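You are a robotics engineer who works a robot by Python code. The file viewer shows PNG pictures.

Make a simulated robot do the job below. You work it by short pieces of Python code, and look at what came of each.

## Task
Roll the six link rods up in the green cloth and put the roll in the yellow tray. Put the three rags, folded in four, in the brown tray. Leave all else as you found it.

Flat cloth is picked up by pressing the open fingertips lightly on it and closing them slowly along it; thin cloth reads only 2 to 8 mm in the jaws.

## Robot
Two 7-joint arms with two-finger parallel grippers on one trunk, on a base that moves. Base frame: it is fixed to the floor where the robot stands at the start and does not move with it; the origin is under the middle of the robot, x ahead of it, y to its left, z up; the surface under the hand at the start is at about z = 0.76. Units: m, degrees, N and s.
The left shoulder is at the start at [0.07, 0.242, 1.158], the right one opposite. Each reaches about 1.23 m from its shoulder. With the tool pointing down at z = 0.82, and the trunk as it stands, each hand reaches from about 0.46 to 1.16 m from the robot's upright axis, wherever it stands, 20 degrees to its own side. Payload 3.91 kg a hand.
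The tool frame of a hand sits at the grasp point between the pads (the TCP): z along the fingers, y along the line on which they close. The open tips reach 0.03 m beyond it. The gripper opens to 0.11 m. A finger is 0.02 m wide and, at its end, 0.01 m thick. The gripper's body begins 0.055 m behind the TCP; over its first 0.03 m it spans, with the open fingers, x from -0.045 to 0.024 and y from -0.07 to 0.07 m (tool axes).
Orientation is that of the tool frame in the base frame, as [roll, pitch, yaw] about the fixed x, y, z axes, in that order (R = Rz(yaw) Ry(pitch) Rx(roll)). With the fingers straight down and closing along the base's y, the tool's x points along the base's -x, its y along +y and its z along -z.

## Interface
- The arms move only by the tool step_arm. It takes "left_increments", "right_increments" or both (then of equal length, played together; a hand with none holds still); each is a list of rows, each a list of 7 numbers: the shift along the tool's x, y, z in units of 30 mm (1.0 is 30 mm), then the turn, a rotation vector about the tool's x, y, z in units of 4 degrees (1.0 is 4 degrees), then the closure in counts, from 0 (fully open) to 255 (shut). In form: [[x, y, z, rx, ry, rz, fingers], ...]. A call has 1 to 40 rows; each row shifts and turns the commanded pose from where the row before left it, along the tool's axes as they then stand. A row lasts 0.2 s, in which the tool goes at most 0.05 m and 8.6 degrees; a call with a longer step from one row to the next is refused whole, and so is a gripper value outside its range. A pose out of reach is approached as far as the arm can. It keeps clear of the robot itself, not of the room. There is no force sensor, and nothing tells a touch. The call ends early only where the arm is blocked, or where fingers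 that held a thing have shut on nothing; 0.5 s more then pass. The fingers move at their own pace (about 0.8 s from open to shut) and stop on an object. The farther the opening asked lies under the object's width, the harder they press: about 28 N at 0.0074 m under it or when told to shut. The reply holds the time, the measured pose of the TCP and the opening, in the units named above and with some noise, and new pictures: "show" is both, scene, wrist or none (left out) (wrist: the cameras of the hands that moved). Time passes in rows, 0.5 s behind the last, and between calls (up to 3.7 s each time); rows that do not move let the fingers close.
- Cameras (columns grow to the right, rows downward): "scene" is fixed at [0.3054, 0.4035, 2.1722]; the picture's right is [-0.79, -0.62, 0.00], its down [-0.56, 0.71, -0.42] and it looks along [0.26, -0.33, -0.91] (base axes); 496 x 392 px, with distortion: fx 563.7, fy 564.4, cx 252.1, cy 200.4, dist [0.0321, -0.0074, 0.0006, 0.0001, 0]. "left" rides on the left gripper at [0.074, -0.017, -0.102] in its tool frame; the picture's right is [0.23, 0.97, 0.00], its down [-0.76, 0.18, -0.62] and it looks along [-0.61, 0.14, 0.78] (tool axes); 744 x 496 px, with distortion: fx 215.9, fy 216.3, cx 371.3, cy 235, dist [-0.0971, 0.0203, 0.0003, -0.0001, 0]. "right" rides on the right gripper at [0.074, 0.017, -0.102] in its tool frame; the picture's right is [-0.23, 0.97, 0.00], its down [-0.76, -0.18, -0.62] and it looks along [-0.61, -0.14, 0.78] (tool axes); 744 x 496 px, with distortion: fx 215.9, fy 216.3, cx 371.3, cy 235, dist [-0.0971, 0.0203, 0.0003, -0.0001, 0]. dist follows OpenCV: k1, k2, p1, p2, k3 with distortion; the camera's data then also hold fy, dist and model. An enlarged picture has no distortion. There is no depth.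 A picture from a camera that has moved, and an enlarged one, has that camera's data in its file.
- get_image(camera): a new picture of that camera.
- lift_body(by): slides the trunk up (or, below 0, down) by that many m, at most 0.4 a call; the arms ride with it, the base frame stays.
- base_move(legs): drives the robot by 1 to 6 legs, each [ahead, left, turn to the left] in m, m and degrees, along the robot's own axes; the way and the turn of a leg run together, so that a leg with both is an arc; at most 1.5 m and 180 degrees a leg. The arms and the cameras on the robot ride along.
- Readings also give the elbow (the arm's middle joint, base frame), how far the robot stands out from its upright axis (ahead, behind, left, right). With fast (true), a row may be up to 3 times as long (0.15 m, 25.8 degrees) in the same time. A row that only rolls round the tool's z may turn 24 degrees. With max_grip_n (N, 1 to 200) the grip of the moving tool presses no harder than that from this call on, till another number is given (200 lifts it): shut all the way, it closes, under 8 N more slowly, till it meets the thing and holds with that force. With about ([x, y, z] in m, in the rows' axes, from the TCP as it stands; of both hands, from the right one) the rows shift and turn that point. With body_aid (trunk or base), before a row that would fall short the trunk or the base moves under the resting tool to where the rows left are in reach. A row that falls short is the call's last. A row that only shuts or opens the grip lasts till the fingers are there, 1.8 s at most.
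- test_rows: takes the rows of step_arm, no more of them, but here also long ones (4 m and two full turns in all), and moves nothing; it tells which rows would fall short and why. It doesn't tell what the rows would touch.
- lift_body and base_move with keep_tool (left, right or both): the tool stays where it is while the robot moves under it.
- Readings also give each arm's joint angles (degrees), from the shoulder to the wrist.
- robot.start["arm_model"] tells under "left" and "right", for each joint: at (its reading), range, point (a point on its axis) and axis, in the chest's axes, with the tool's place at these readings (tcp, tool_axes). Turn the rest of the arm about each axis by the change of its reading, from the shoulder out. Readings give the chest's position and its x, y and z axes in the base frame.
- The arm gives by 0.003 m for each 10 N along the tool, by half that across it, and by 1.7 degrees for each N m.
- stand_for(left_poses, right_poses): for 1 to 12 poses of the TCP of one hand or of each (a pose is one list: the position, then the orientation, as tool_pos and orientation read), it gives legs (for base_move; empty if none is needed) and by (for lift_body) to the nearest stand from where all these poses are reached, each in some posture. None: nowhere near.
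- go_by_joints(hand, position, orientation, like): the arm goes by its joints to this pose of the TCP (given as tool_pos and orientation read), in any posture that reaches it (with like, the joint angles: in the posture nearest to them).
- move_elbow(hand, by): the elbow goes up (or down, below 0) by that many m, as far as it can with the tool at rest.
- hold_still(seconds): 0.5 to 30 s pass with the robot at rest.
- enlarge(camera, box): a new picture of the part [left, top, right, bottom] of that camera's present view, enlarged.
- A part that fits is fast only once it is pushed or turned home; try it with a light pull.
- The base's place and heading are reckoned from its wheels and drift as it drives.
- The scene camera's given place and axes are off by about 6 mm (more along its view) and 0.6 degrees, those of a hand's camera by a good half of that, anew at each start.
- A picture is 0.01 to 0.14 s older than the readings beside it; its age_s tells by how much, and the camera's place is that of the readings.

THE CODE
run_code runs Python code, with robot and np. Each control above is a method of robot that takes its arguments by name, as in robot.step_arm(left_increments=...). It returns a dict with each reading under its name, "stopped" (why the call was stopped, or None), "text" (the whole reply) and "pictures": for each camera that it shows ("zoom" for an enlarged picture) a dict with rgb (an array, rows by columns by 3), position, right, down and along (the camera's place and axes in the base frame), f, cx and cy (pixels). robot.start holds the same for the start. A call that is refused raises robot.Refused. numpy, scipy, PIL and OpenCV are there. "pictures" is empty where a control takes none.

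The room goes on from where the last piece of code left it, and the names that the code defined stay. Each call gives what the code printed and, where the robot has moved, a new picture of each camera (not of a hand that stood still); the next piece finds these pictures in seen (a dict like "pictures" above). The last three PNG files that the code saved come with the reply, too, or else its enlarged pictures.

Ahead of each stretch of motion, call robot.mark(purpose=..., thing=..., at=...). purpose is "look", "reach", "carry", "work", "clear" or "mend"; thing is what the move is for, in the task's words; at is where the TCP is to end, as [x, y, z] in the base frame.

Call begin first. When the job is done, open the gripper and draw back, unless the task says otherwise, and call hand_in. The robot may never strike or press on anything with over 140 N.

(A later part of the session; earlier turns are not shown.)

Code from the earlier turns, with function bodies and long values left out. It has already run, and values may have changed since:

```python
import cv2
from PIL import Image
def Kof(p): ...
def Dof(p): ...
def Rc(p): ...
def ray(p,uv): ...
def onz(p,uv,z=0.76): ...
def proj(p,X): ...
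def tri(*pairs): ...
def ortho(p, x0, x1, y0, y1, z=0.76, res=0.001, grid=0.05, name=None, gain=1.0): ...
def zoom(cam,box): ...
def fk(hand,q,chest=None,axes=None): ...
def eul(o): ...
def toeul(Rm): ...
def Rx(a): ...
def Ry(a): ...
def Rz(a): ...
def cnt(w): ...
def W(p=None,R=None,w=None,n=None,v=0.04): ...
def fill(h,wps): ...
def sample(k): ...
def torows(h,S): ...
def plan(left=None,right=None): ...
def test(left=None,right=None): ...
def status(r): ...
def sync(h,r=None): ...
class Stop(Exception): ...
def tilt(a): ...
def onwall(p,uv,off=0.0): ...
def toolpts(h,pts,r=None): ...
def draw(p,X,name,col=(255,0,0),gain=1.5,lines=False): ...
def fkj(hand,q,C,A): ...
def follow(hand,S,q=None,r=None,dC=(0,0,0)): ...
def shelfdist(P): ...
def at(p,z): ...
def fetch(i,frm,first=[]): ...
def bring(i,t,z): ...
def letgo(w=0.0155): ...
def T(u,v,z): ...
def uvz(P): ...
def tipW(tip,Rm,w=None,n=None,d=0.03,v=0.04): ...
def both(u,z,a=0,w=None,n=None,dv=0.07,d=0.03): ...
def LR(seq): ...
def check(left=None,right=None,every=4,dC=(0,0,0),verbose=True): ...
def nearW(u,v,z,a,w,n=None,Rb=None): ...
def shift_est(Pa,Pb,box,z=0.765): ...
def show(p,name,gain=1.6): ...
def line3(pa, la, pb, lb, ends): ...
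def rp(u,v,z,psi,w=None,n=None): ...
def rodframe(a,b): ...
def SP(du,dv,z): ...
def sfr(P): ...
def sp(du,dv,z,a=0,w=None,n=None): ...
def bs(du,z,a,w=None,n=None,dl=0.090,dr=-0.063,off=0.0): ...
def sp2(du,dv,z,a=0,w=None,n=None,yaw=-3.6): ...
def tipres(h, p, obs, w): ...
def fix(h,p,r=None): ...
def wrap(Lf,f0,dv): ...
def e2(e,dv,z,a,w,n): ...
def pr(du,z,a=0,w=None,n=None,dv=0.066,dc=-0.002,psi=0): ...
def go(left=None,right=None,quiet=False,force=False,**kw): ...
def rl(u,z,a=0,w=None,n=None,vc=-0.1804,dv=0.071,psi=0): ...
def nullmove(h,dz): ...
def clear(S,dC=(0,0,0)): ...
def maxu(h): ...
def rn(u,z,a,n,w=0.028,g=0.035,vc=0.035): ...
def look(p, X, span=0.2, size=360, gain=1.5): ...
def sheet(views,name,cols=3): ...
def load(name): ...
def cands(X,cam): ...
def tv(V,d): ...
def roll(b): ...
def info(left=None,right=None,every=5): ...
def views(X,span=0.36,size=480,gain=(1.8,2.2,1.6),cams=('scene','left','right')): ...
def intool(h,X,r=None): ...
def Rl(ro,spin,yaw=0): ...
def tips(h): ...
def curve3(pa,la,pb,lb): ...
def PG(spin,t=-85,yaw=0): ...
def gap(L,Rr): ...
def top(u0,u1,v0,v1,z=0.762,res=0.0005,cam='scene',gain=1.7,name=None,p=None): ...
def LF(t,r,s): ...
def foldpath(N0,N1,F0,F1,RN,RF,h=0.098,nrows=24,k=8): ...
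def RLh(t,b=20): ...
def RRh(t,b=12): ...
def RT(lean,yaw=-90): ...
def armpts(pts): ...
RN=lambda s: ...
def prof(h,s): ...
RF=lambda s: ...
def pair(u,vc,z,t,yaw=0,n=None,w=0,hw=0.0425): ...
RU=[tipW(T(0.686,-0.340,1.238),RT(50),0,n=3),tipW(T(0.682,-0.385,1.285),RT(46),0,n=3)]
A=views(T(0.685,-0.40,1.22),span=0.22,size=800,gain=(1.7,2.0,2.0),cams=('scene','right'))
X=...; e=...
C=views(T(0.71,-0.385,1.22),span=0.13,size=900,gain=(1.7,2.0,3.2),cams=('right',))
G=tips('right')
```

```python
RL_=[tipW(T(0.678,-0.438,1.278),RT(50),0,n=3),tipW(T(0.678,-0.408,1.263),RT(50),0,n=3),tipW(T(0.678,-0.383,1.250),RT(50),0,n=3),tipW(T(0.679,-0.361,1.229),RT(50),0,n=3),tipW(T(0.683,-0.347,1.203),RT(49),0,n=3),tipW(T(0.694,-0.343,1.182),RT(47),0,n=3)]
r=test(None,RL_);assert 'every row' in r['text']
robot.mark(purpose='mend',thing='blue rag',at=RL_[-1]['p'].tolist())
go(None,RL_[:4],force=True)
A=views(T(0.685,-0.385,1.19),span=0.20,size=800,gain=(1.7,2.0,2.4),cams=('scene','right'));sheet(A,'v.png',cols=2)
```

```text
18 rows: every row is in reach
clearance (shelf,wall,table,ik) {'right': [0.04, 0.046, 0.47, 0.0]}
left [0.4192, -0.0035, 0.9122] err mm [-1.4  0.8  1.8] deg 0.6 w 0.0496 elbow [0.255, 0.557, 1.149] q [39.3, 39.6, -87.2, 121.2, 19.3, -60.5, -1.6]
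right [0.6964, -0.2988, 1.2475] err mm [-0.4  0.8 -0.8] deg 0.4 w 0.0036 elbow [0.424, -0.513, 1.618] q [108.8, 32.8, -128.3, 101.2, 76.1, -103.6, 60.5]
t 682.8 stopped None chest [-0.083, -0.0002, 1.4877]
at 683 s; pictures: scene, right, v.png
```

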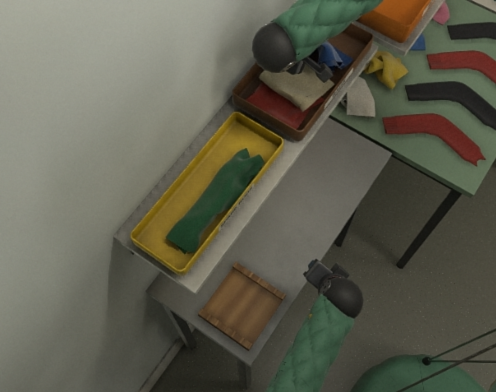

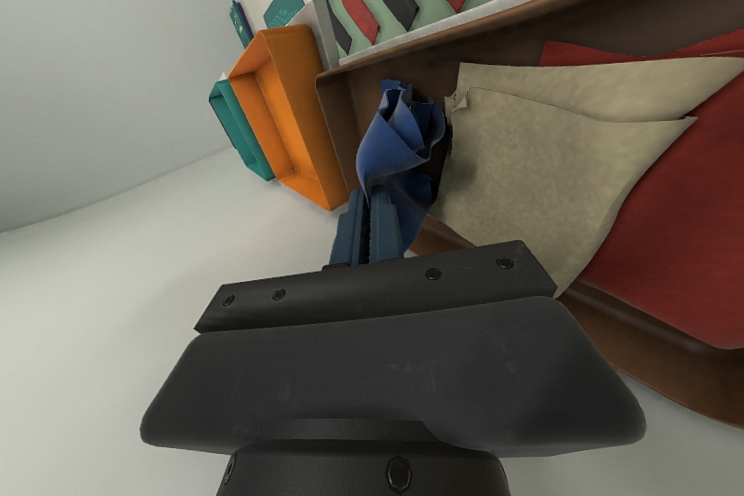

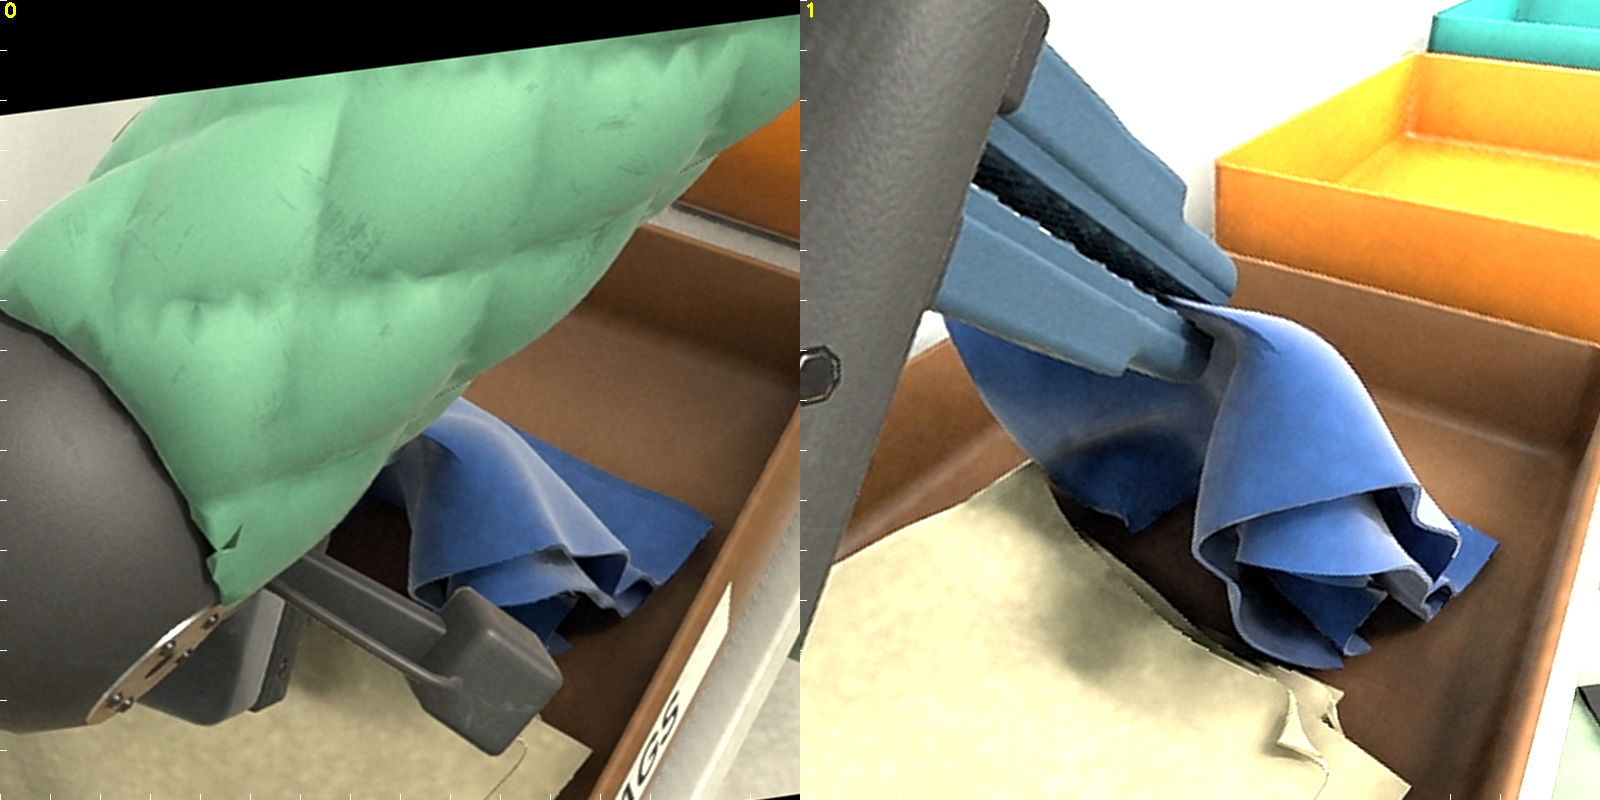

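```python
RV=[tipW(T(0.682,-0.358,1.30),RT(36),0,n=3),tipW(T(0.686,-0.31,1.325),RT(10),0,n=4),tipW(T(0.688,-0.262,1.312),RT(-12),0,n=4)]
RL_=[tipW(T(0.688,-0.292,1.294),RT(-15),0,n=3),tipW(T(0.688,-0.322,1.282),RT(-16),0,n=2),tipW(T(0.688,-0.352,1.267),RT(-17),0,n=2),tipW(T(0.688,-0.385,1.238),RT(-17),0,n=3),tipW(T(0.688,-0.408,1.203),RT(-15),0,n=3),tipW(T(0.688,-0.416,1.174),RT(-12),0,n=3)]
info(None,RV+RL_,every=4);r=test(None,RV+RL_)
X,e=tv(A,{0:(655,235),1:(640,287)}) 
print('orange rim?')
p=A[1]
for z in (1.20,1.21,1.22,1.23): print(z,uvz(onz(p,[(418,165),(800,222)],z)).round(3).tolist())
```

```text
right rows 27 clear [0.053, 0.038, 0.483, 0.0]
   0 [ 0.68 -0.34  1.28] el [ 0.39 -0.55  1.63] wr [ 0.68 -0.2   1.41] q [ 110.   34. -126.  101.   78. -102.   58.] e 0.000
   4 [ 0.684 -0.327  1.345] el [ 0.34 -0.6   1.63] wr [ 0.68 -0.25  1.52] q [ 112.   42. -117.  101.   90.  -94.   51.] e 0.000
   8 [ 0.687 -0.282  1.35 ] el [ 0.33 -0.63  1.6 ] wr [ 0.69 -0.29  1.54] q [ 107.   46. -108.  100.  102.  -82.   48.] e 0.000
   12 [ 0.688 -0.286  1.329] el [ 0.31 -0.66  1.56] wr [ 0.69 -0.33  1.51] q [ 103.   50. -104.   99.  107.  -74.   43.] e 0.000
   16 [ 0.688 -0.346  1.304] el [ 0.28 -0.68  1.54] wr [ 0.69 -0.4   1.49] q [ 101.   54. -105.   98.  109.  -73.   36.] e 0.000
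   20 [ 0.688 -0.394  1.267] el [ 0.26 -0.7   1.52] wr [ 0.69 -0.45  1.45] q [  98.   57. -105.   96.  108.  -72.   31.] e 0.000
   24 [ 0.688 -0.419  1.222] el [ 0.26 -0.7   1.51] wr [ 0.69 -0.46  1.41] q [  96.   57. -107.   94.  105.  -71.   29.] e 0.000
   26 [ 0.688 -0.422  1.203] el [ 0.26 -0.7   1.51] wr [ 0.69 -0.46  1.39] q [  96.   57. -108.   94.  103.  -70.   30.] e 0.000
27 rows: every row is in reach
orange rim?
1.2 [[0.754, -0.517, 1.2], [0.614, -0.531, 1.2]]
1.21 [[0.739, -0.49, 1.21], [0.613, -0.503, 1.21]]
1.22 [[0.725, -0.464, 1.22], [0.612, -0.475, 1.22]]
1.23 [[0.71, -0.438, 1.23], [0.611, -0.448, 1.23]]
at 683 s; pictures: scene
```

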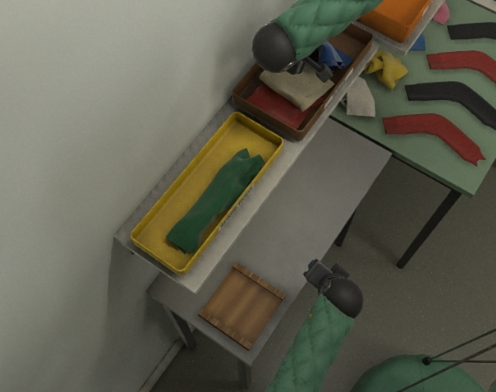

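```python
assert 'every row' in r['text']
robot.mark(purpose='mend',thing='blue rag',at=RL_[-1]['p'].tolist())
go(None,RV+RL_[:4])
A=views(T(0.685,-0.34,1.195),span=0.22,size=800,gain=(1.7,2.0,2.0),cams=('scene','right'));sheet(A,'v.png',cols=2)
```

```text
clearance (shelf,wall,table,ik) {'right': [0.109, 0.038, 0.509, 0.0]}
left [0.419, -0.0042, 0.9121] err mm [-1.6  0.1  1.7] deg 0.5 w 0.0496 elbow [0.254, 0.557, 1.152] q [39.1, 39.6, -87.3, 120.7, 19.2, -59.9, -1.6]
right [0.7083, -0.3546, 1.266] err mm [-0.6  0.2 -0.7] deg 0.3 w 0.0034 elbow [0.287, -0.683, 1.523] q [97.1, 58.0, -103.7, 96.7, 107.4, -72.4, 31.4]
t 687.7 stopped None chest [-0.0844, -0.0028, 1.492]
at 688 s; pictures: scene, right, v.png
```

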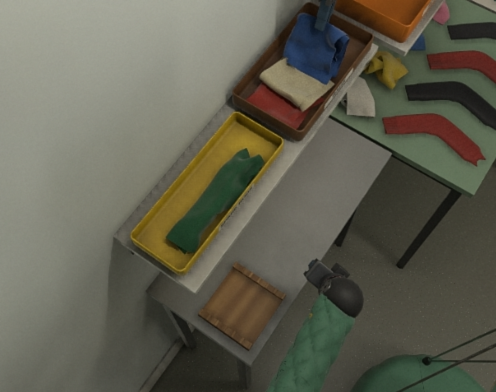

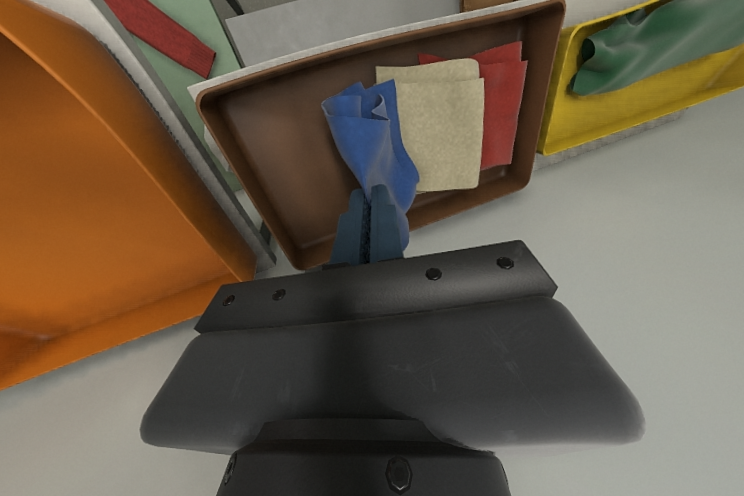

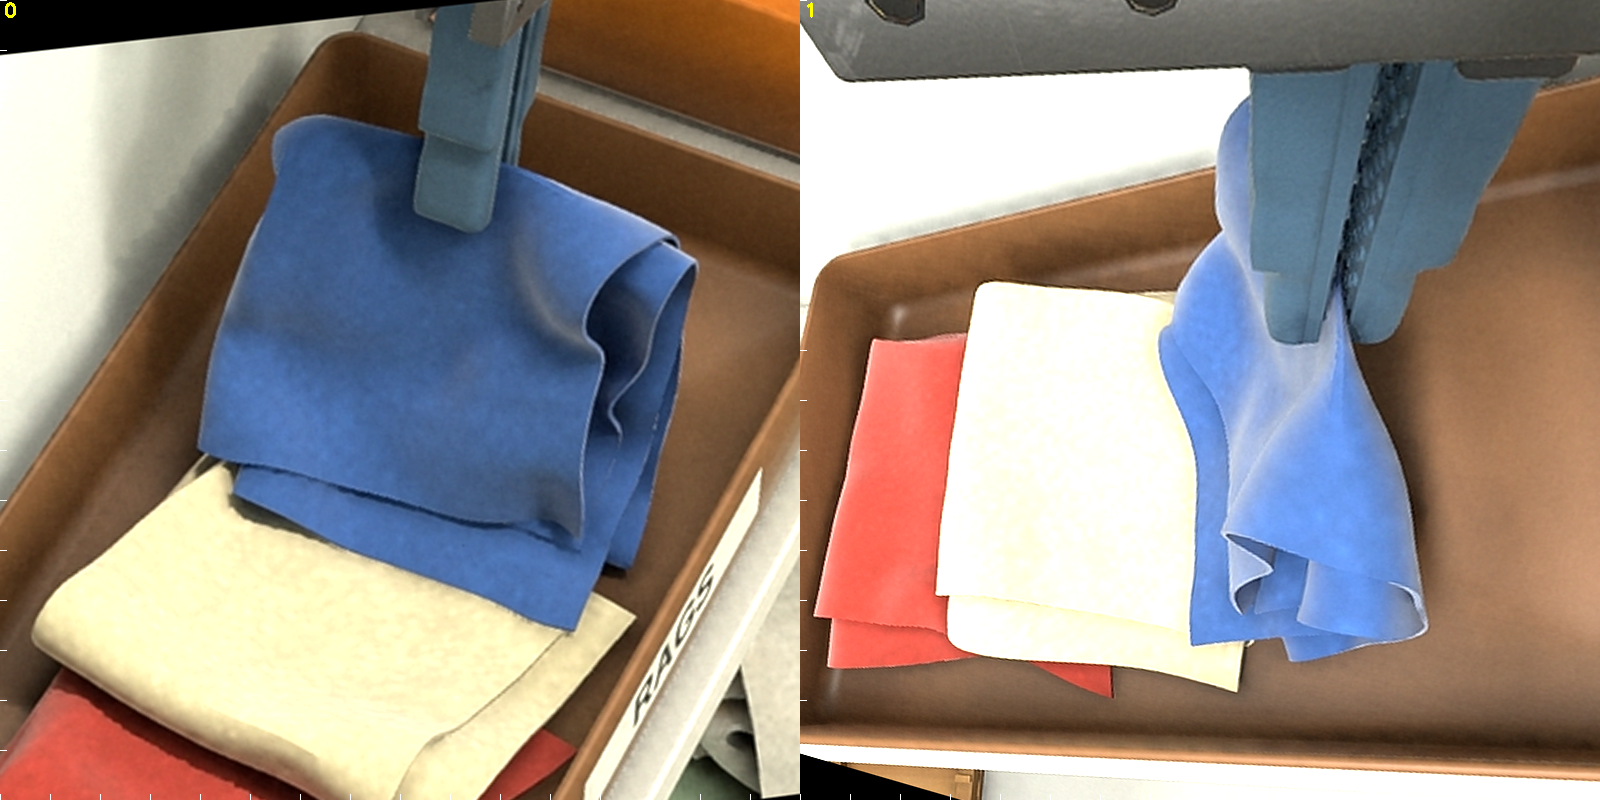

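```python
A=views(T(0.622,-0.35,1.165),span=0.08,size=800,gain=(2.2,2.0,2.2),cams=('scene','right'));sheet(A,'v.png',cols=2)
```

```text
at 688 s; pictures: v.png
```

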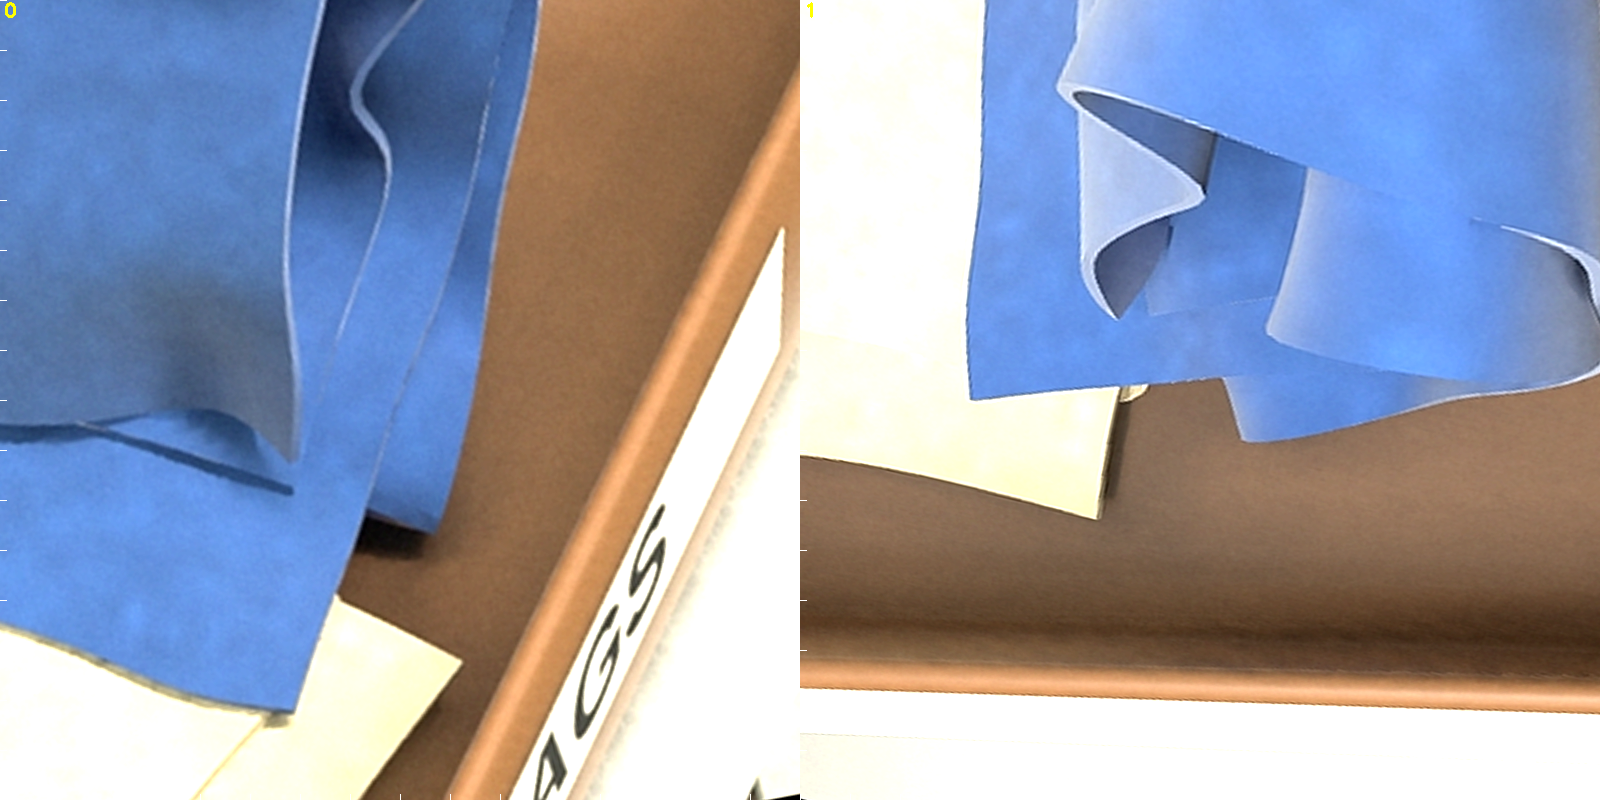

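```python
RV=[tipW(T(0.690,-0.345,1.298),RT(-20),0,n=3),tipW(T(0.690,-0.29,1.324),RT(-25),0,n=3),tipW(T(0.690,-0.245,1.315),RT(-28),0,n=3)]
RL_=[tipW(T(0.690,-0.266,1.293),RT(-30),0,n=3),tipW(T(0.690,-0.298,1.281),RT(-30),0,n=3),tipW(T(0.690,-0.332,1.266),RT(-28),0,n=3),tipW(T(0.689,-0.366,1.240),RT(-24),0,n=3)]
r=test(None,RV+RL_);assert 'every row' in r['text']
robot.mark(purpose='mend',thing='blue rag',at=RL_[-1]['p'].tolist())
go(None,RV+RL_)
A=views(T(0.685,-0.33,1.195),span=0.22,size=700,gain=(1.7,2.0,1.8),cams=('scene','right'))+views(T(0.625,-0.325,1.17),span=0.09,size=700,gain=(2.0,2.0,1.8),cams=('scene','right'));sheet(A,'v.png',cols=2)
```

```text
21 rows: every row is in reach
clearance (shelf,wall,table,ik) {'right': [0.099, 0.036, 0.529, 0.0]}
left [0.4189, -0.0044, 0.9121] err mm [-1.7 -0.1  1.7] deg 0.5 w 0.0496 elbow [0.255, 0.558, 1.15] q [39.3, 39.6, -87.2, 121.0, 19.4, -60.2, -1.6]
right [0.7086, -0.3388, 1.2661] err mm [-0.4  0.4 -1.3] deg 0.3 w 0.0034 elbow [0.286, -0.684, 1.511] q [95.4, 58.2, -101.8, 96.2, 112.8, -69.7, 29.1]
t 693.0 stopped None chest [-0.0845, -0.0028, 1.4886]
at 693 s; pictures: scene, right, v.png
```

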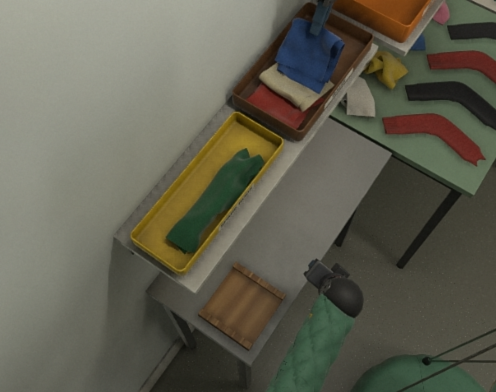

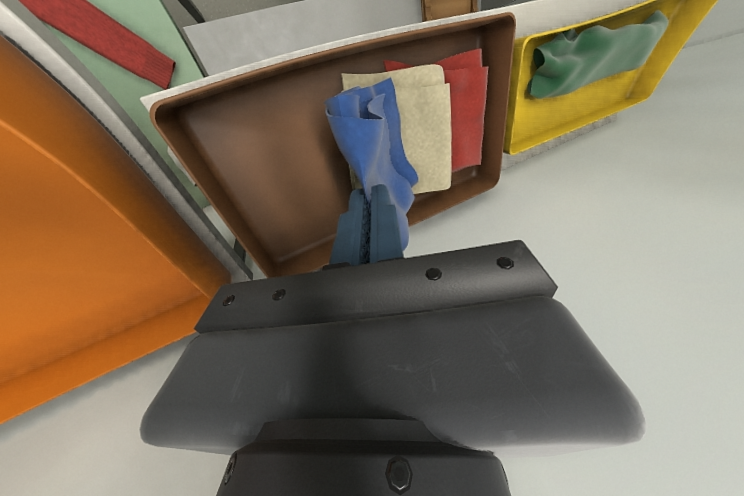

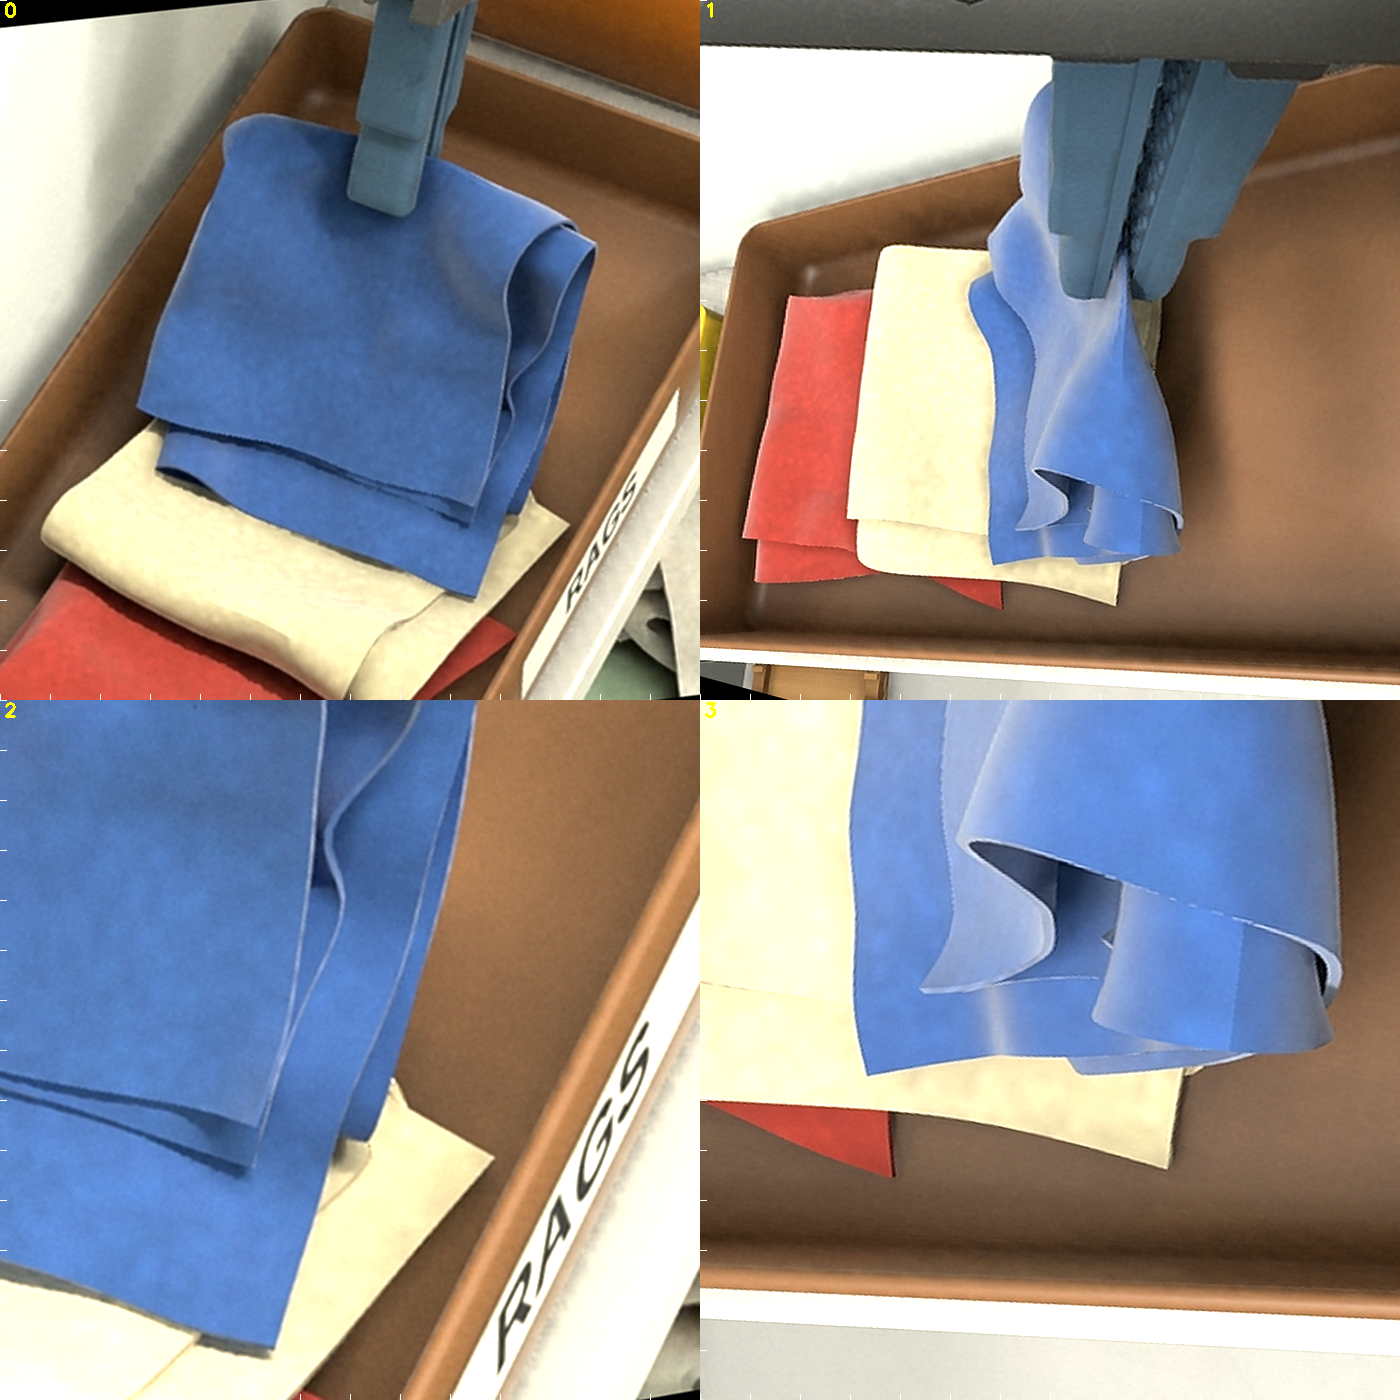

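```python
RL2=[tipW(T(0.689,-0.393,1.205),RT(-23),0,n=3),tipW(T(0.689,-0.408,1.173),RT(-22),0,n=3)]
r=test(None,RL2);assert 'every row' in r['text']
robot.mark(purpose='carry',thing='blue rag',at=RL2[-1]['p'].tolist())
go(None,RL2,force=True)
A=views(T(0.685,-0.36,1.17),span=0.22,size=800,gain=(1.7,2.0,1.8),cams=('scene','right'));sheet(A,'v.png',cols=2)
```

```text
6 rows: every row is in reach
clearance (shelf,wall,table,ik) {'right': [0.036, 0.037, 0.466, 0.0]}
left [0.419, -0.0044, 0.912] err mm [-1.6 -0.1  1.6] deg 0.6 w 0.0496 elbow [0.254, 0.557, 1.152] q [39.1, 39.6, -87.3, 120.8, 19.2, -60.0, -1.6]
right [0.7102, -0.3798, 1.1996] err mm [-1.1  0.3 -1.2] deg 0.4 w 0.0034 elbow [0.277, -0.691, 1.49] q [91.1, 59.4, -103.2, 93.6, 110.0, -67.1, 24.9]
t 694.7 stopped None chest [-0.0843, -0.0031, 1.4916]
at 695 s; pictures: scene, right, v.png
```

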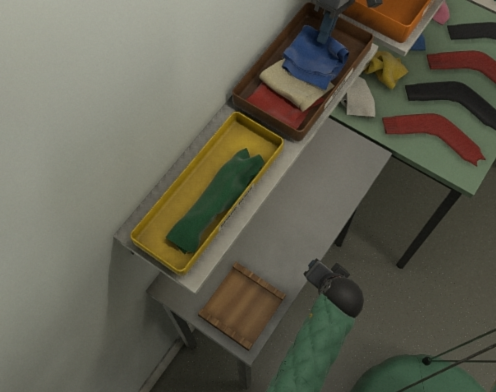

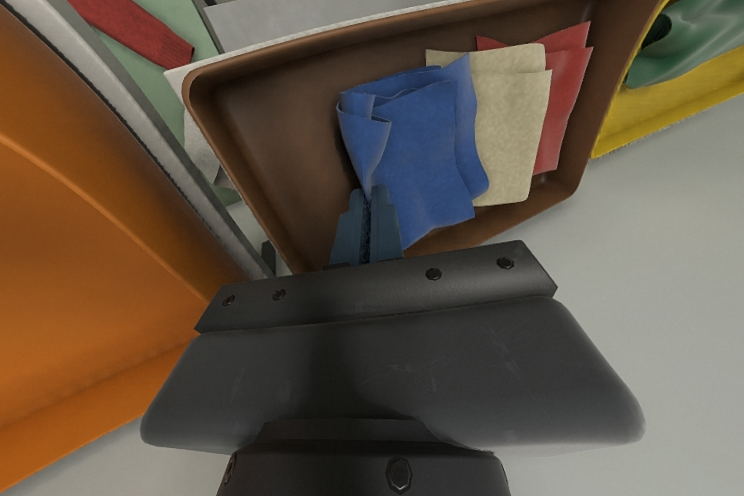

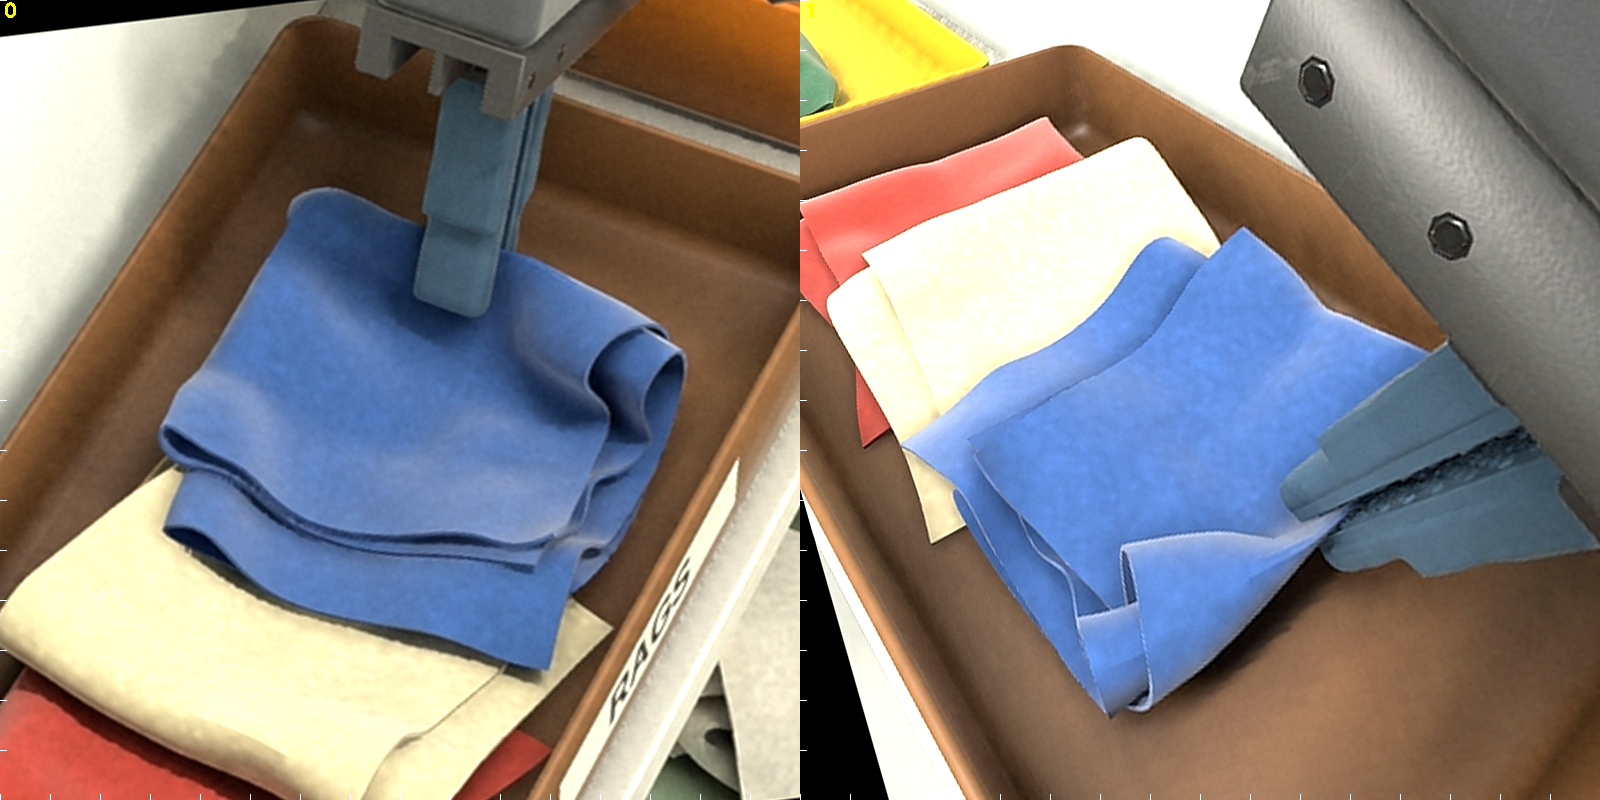

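```python
A=views(T(0.62,-0.335,1.165),span=0.075,size=800,gain=(2.2,2.0,2.0),cams=('scene','right'));sheet(A,'v.png',cols=2)
```

```text
at 695 s; pictures: v.png
```

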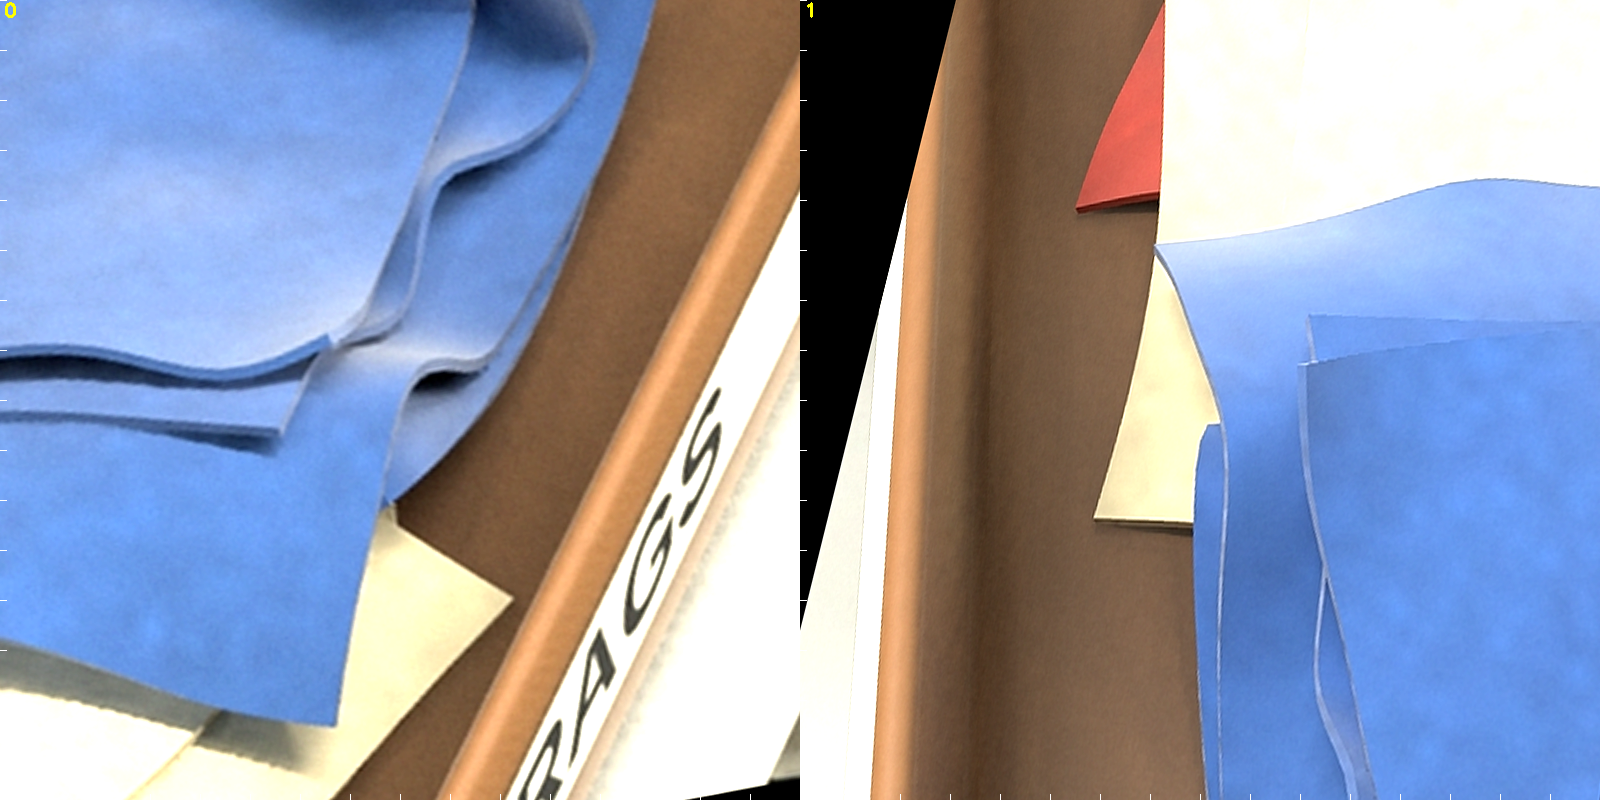

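```python
RW=[tipW(T(0.689,-0.411,1.174),RT(-22),0.02,n=3),tipW(T(0.689,-0.428,1.203),RT(-22),0.022,n=3),tipW(T(0.676,-0.43,1.248),RT(-16,-88),0.03,n=2),tipW(T(0.58,-0.42,1.275),RT(8,-70),0.06,n=5),tipW(T(0.49,-0.40,1.265),RT(28,-45),0.11,n=5)]
r=test(None,RW);assert 'every row' in r['text']
robot.mark(purpose='clear',thing='blue rag',at=RW[-1]['p'].tolist())
go(None,RW,force=True)
A=views(T(0.678,-0.32,1.17),span=0.34,size=850,gain=(1.6,2.0,1.5),cams=('scene','right'));sheet(A,'v.png',cols=2)
top(0.56,0.79,-0.50,-0.14,z=1.165,name='t.png',gain=1.5,res=0.0004)
```

```text
18 rows: every row is in reach
clearance (shelf,wall,table,ik) {'right': [0.036, 0.037, 0.466, 0.0]}
left [0.4189, -0.0045, 0.912] err mm [-1.7 -0.2  1.6] deg 0.5 w 0.0496 elbow [0.255, 0.557, 1.152] q [39.2, 39.5, -87.3, 120.5, 19.4, -59.8, -1.7]
right [0.5008, -0.3615, 1.2915] err mm [-0.3  1.1  0. ] deg 0.5 w 0.1097 elbow [0.193, -0.735, 1.545] q [106.9, 68.8, -112.8, 136.3, 62.6, -90.1, 20.4]
t 699.0 stopped None chest [-0.087, -0.003, 1.4918]
at 699 s; pictures: scene, right, v.png, t.png
```

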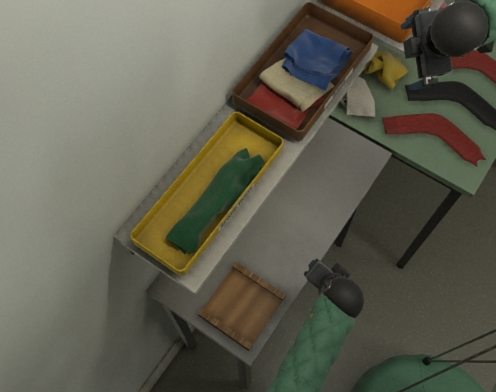

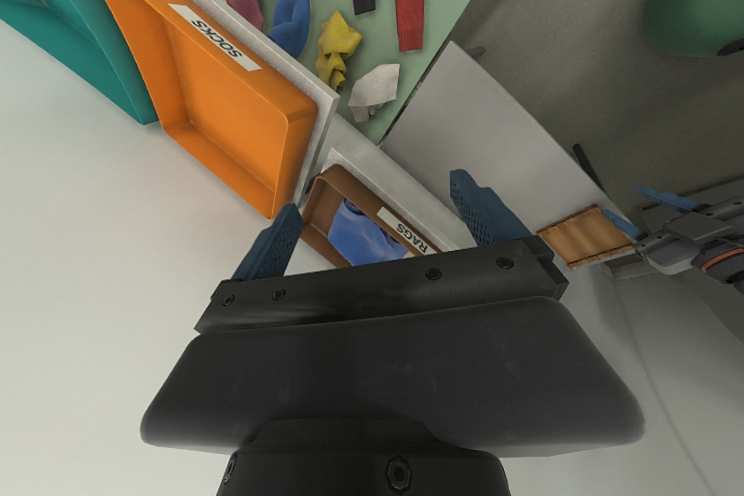

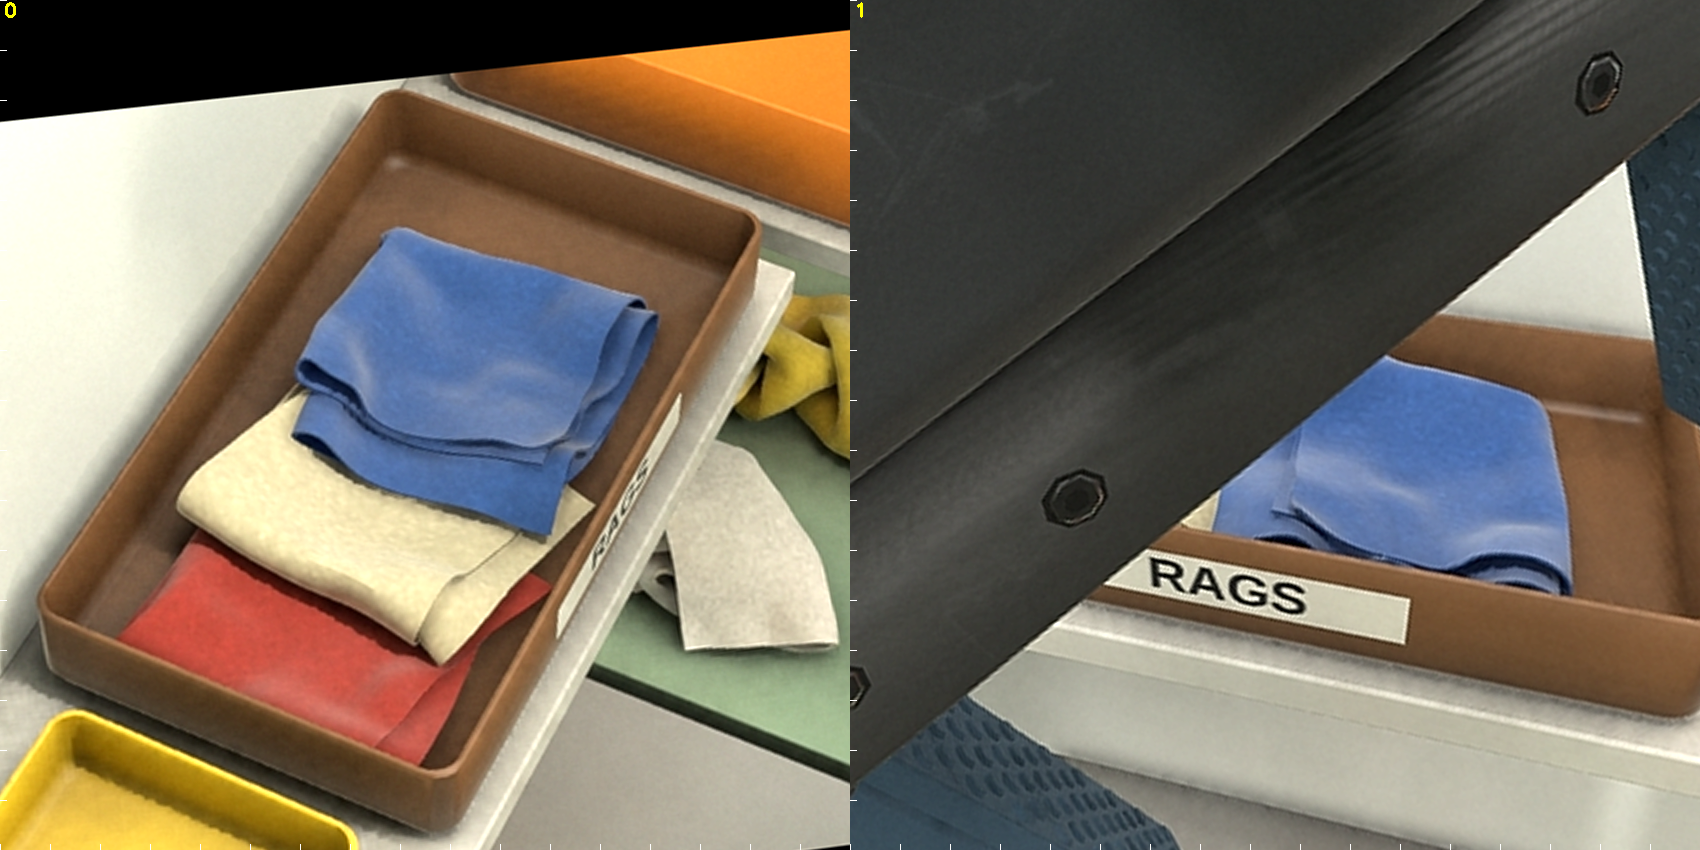

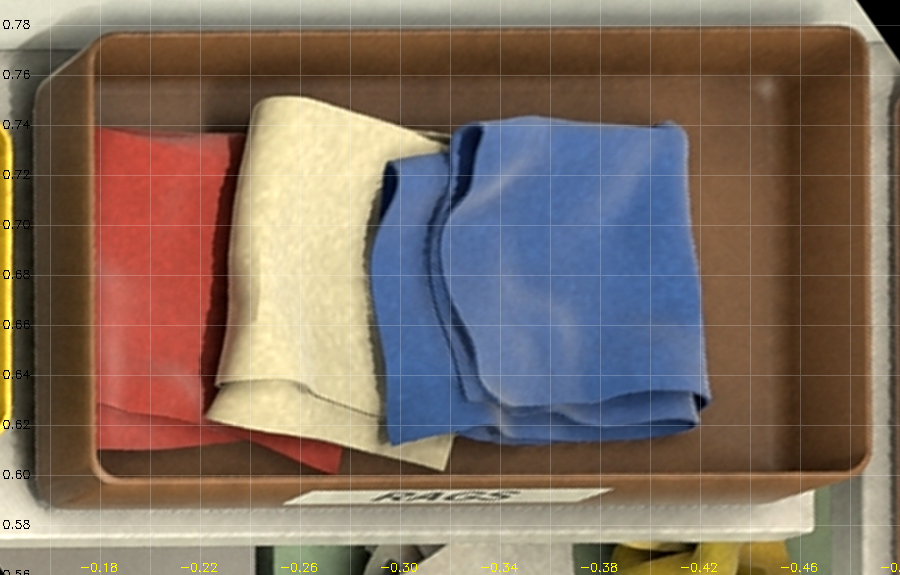

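```python
p0=robot.start['pictures']['scene']['rgb'];p1=robot.get_image(camera='scene')['pictures']['scene']['rgb']
im=np.hstack([p0,p1]);Image.fromarray(np.clip(im*1.4,0,255).astype(np.uint8)).resize((1884,745),Image.BICUBIC).save('cmp.png')
d=np.abs(cv2.GaussianBlur(p0,(3,3),0).astype(float)-cv2.GaussianBlur(p1,(3,3),0).astype(float)).max(2);Image.fromarray(np.clip(d*5,0,255).astype(np.uint8)).resize((992,784)).save('diff.png')
A=views(T(0.67,0.02,1.17),span=0.42,size=900,gain=(1.7,2.0,1.5),cams=('scene',));sheet(A,'v.png',cols=1)
```

```text
at 699 s; pictures: cmp.png, diff.png, v.png
```

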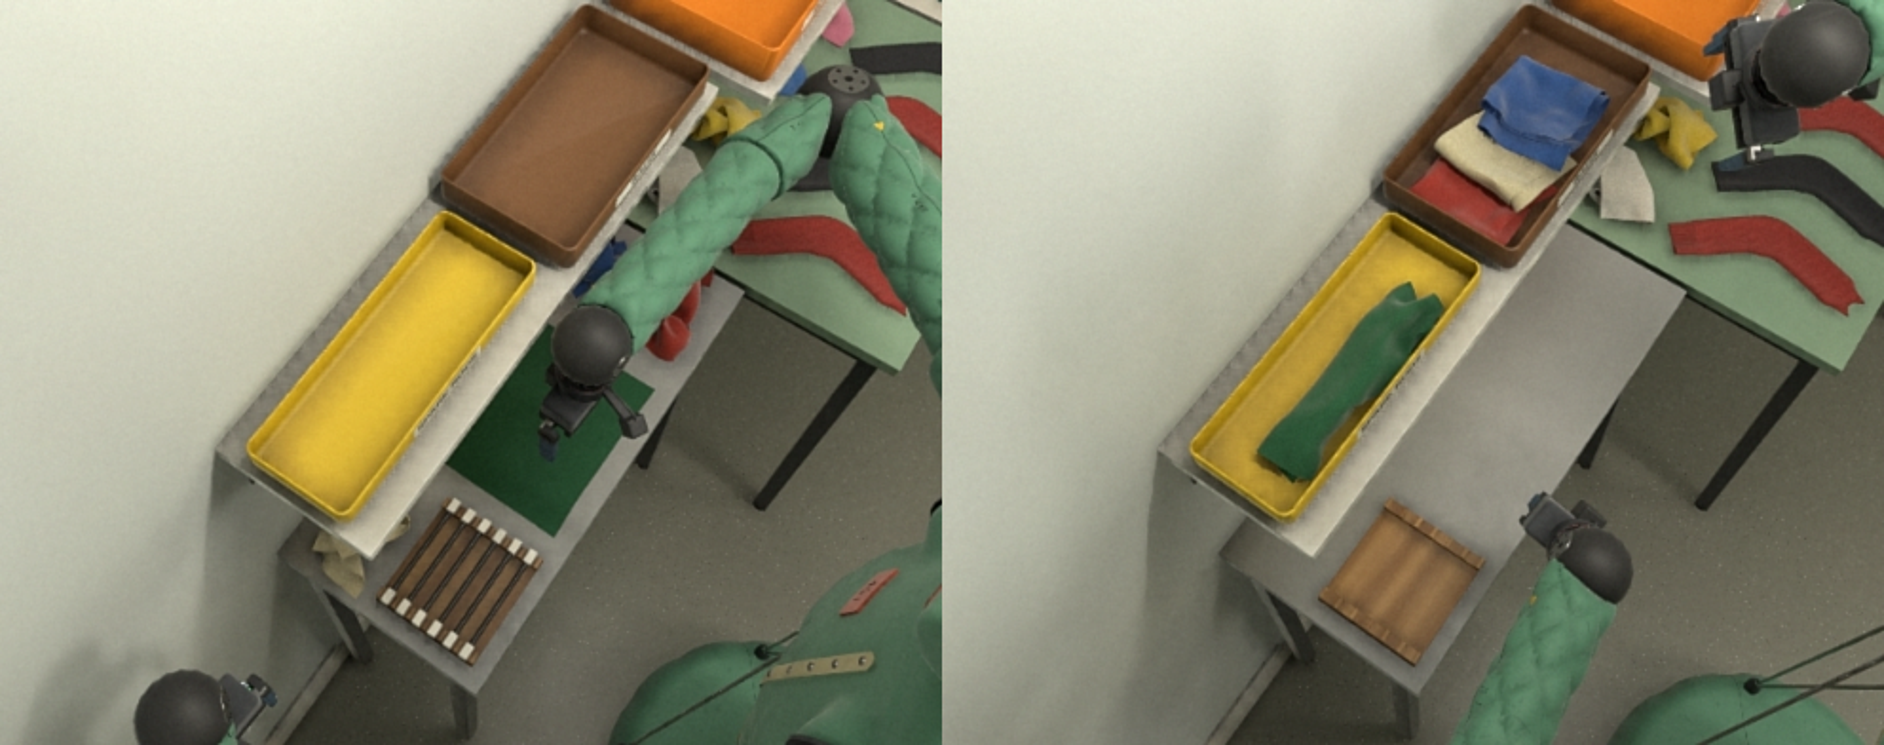

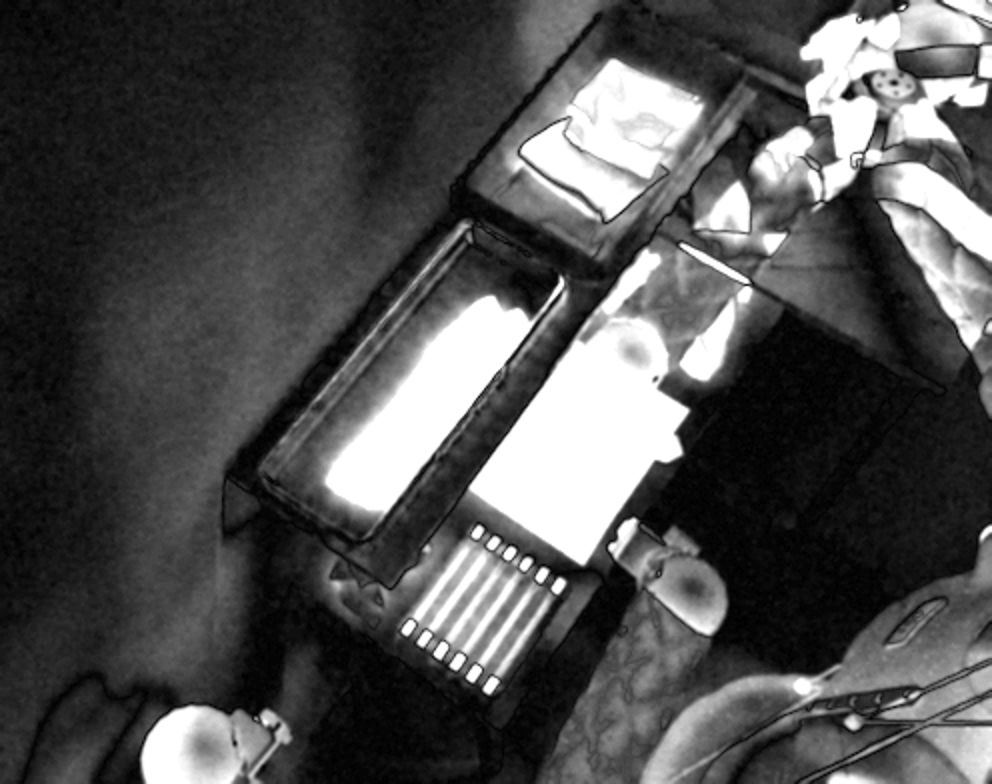

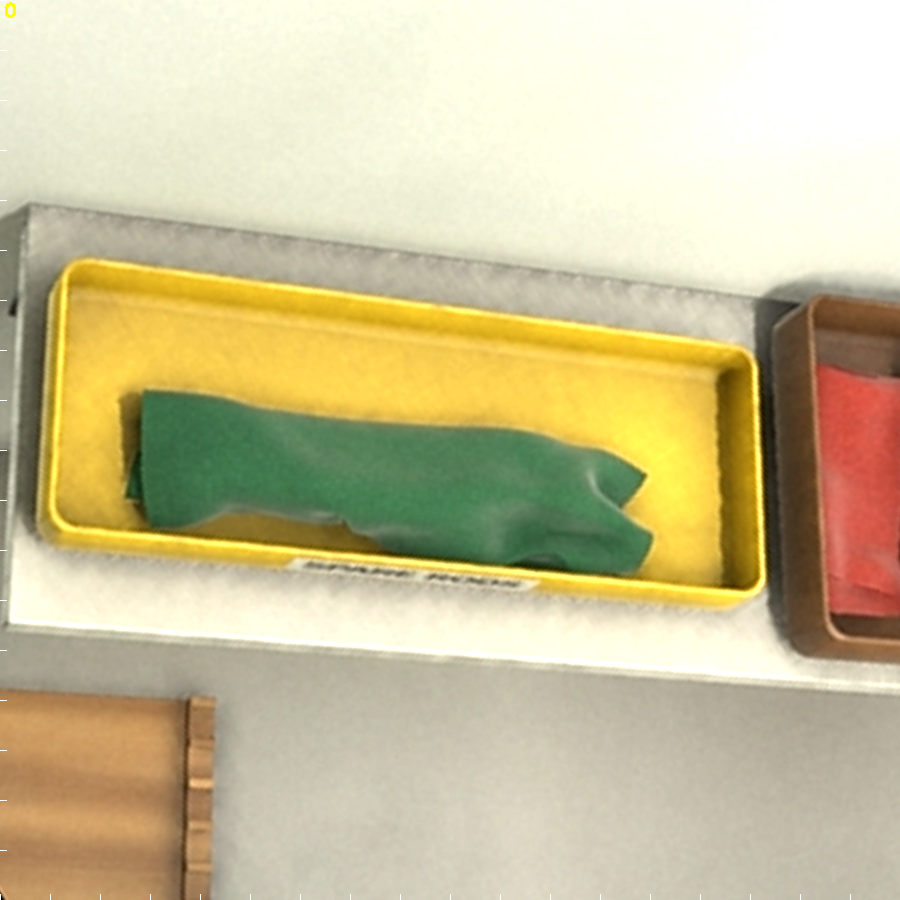

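```python
LZ=[tipW(T(0.39,-0.01,0.91),RLh(-26,24),0.11,n=4)]
robot.mark(purpose='clear',thing='rags',at=LZ[-1]['p'].tolist())
go(LZ,None)
```

```text
clearance (shelf,wall,table,ik) {'left': [0.164, 0.318, 0.221, 0.0]}
left [0.3755, 0.0234, 0.9355] err mm [-1.8  0.1  0.9] deg 0.5 w 0.1098 elbow [0.221, 0.589, 1.157] q [36.1, 43.8, -87.4, 127.6, 11.7, -62.0, 0.2]
right [0.5009, -0.361, 1.2918] err mm [-0.2  1.6  0.3] deg 0.5 w 0.1097 elbow [0.193, -0.735, 1.545] q [106.9, 68.7, -112.8, 136.2, 62.8, -90.3, 20.3]
t 700.9 stopped None chest [-0.087, -0.0023, 1.4918]
at 701 s; pictures: scene, left
```

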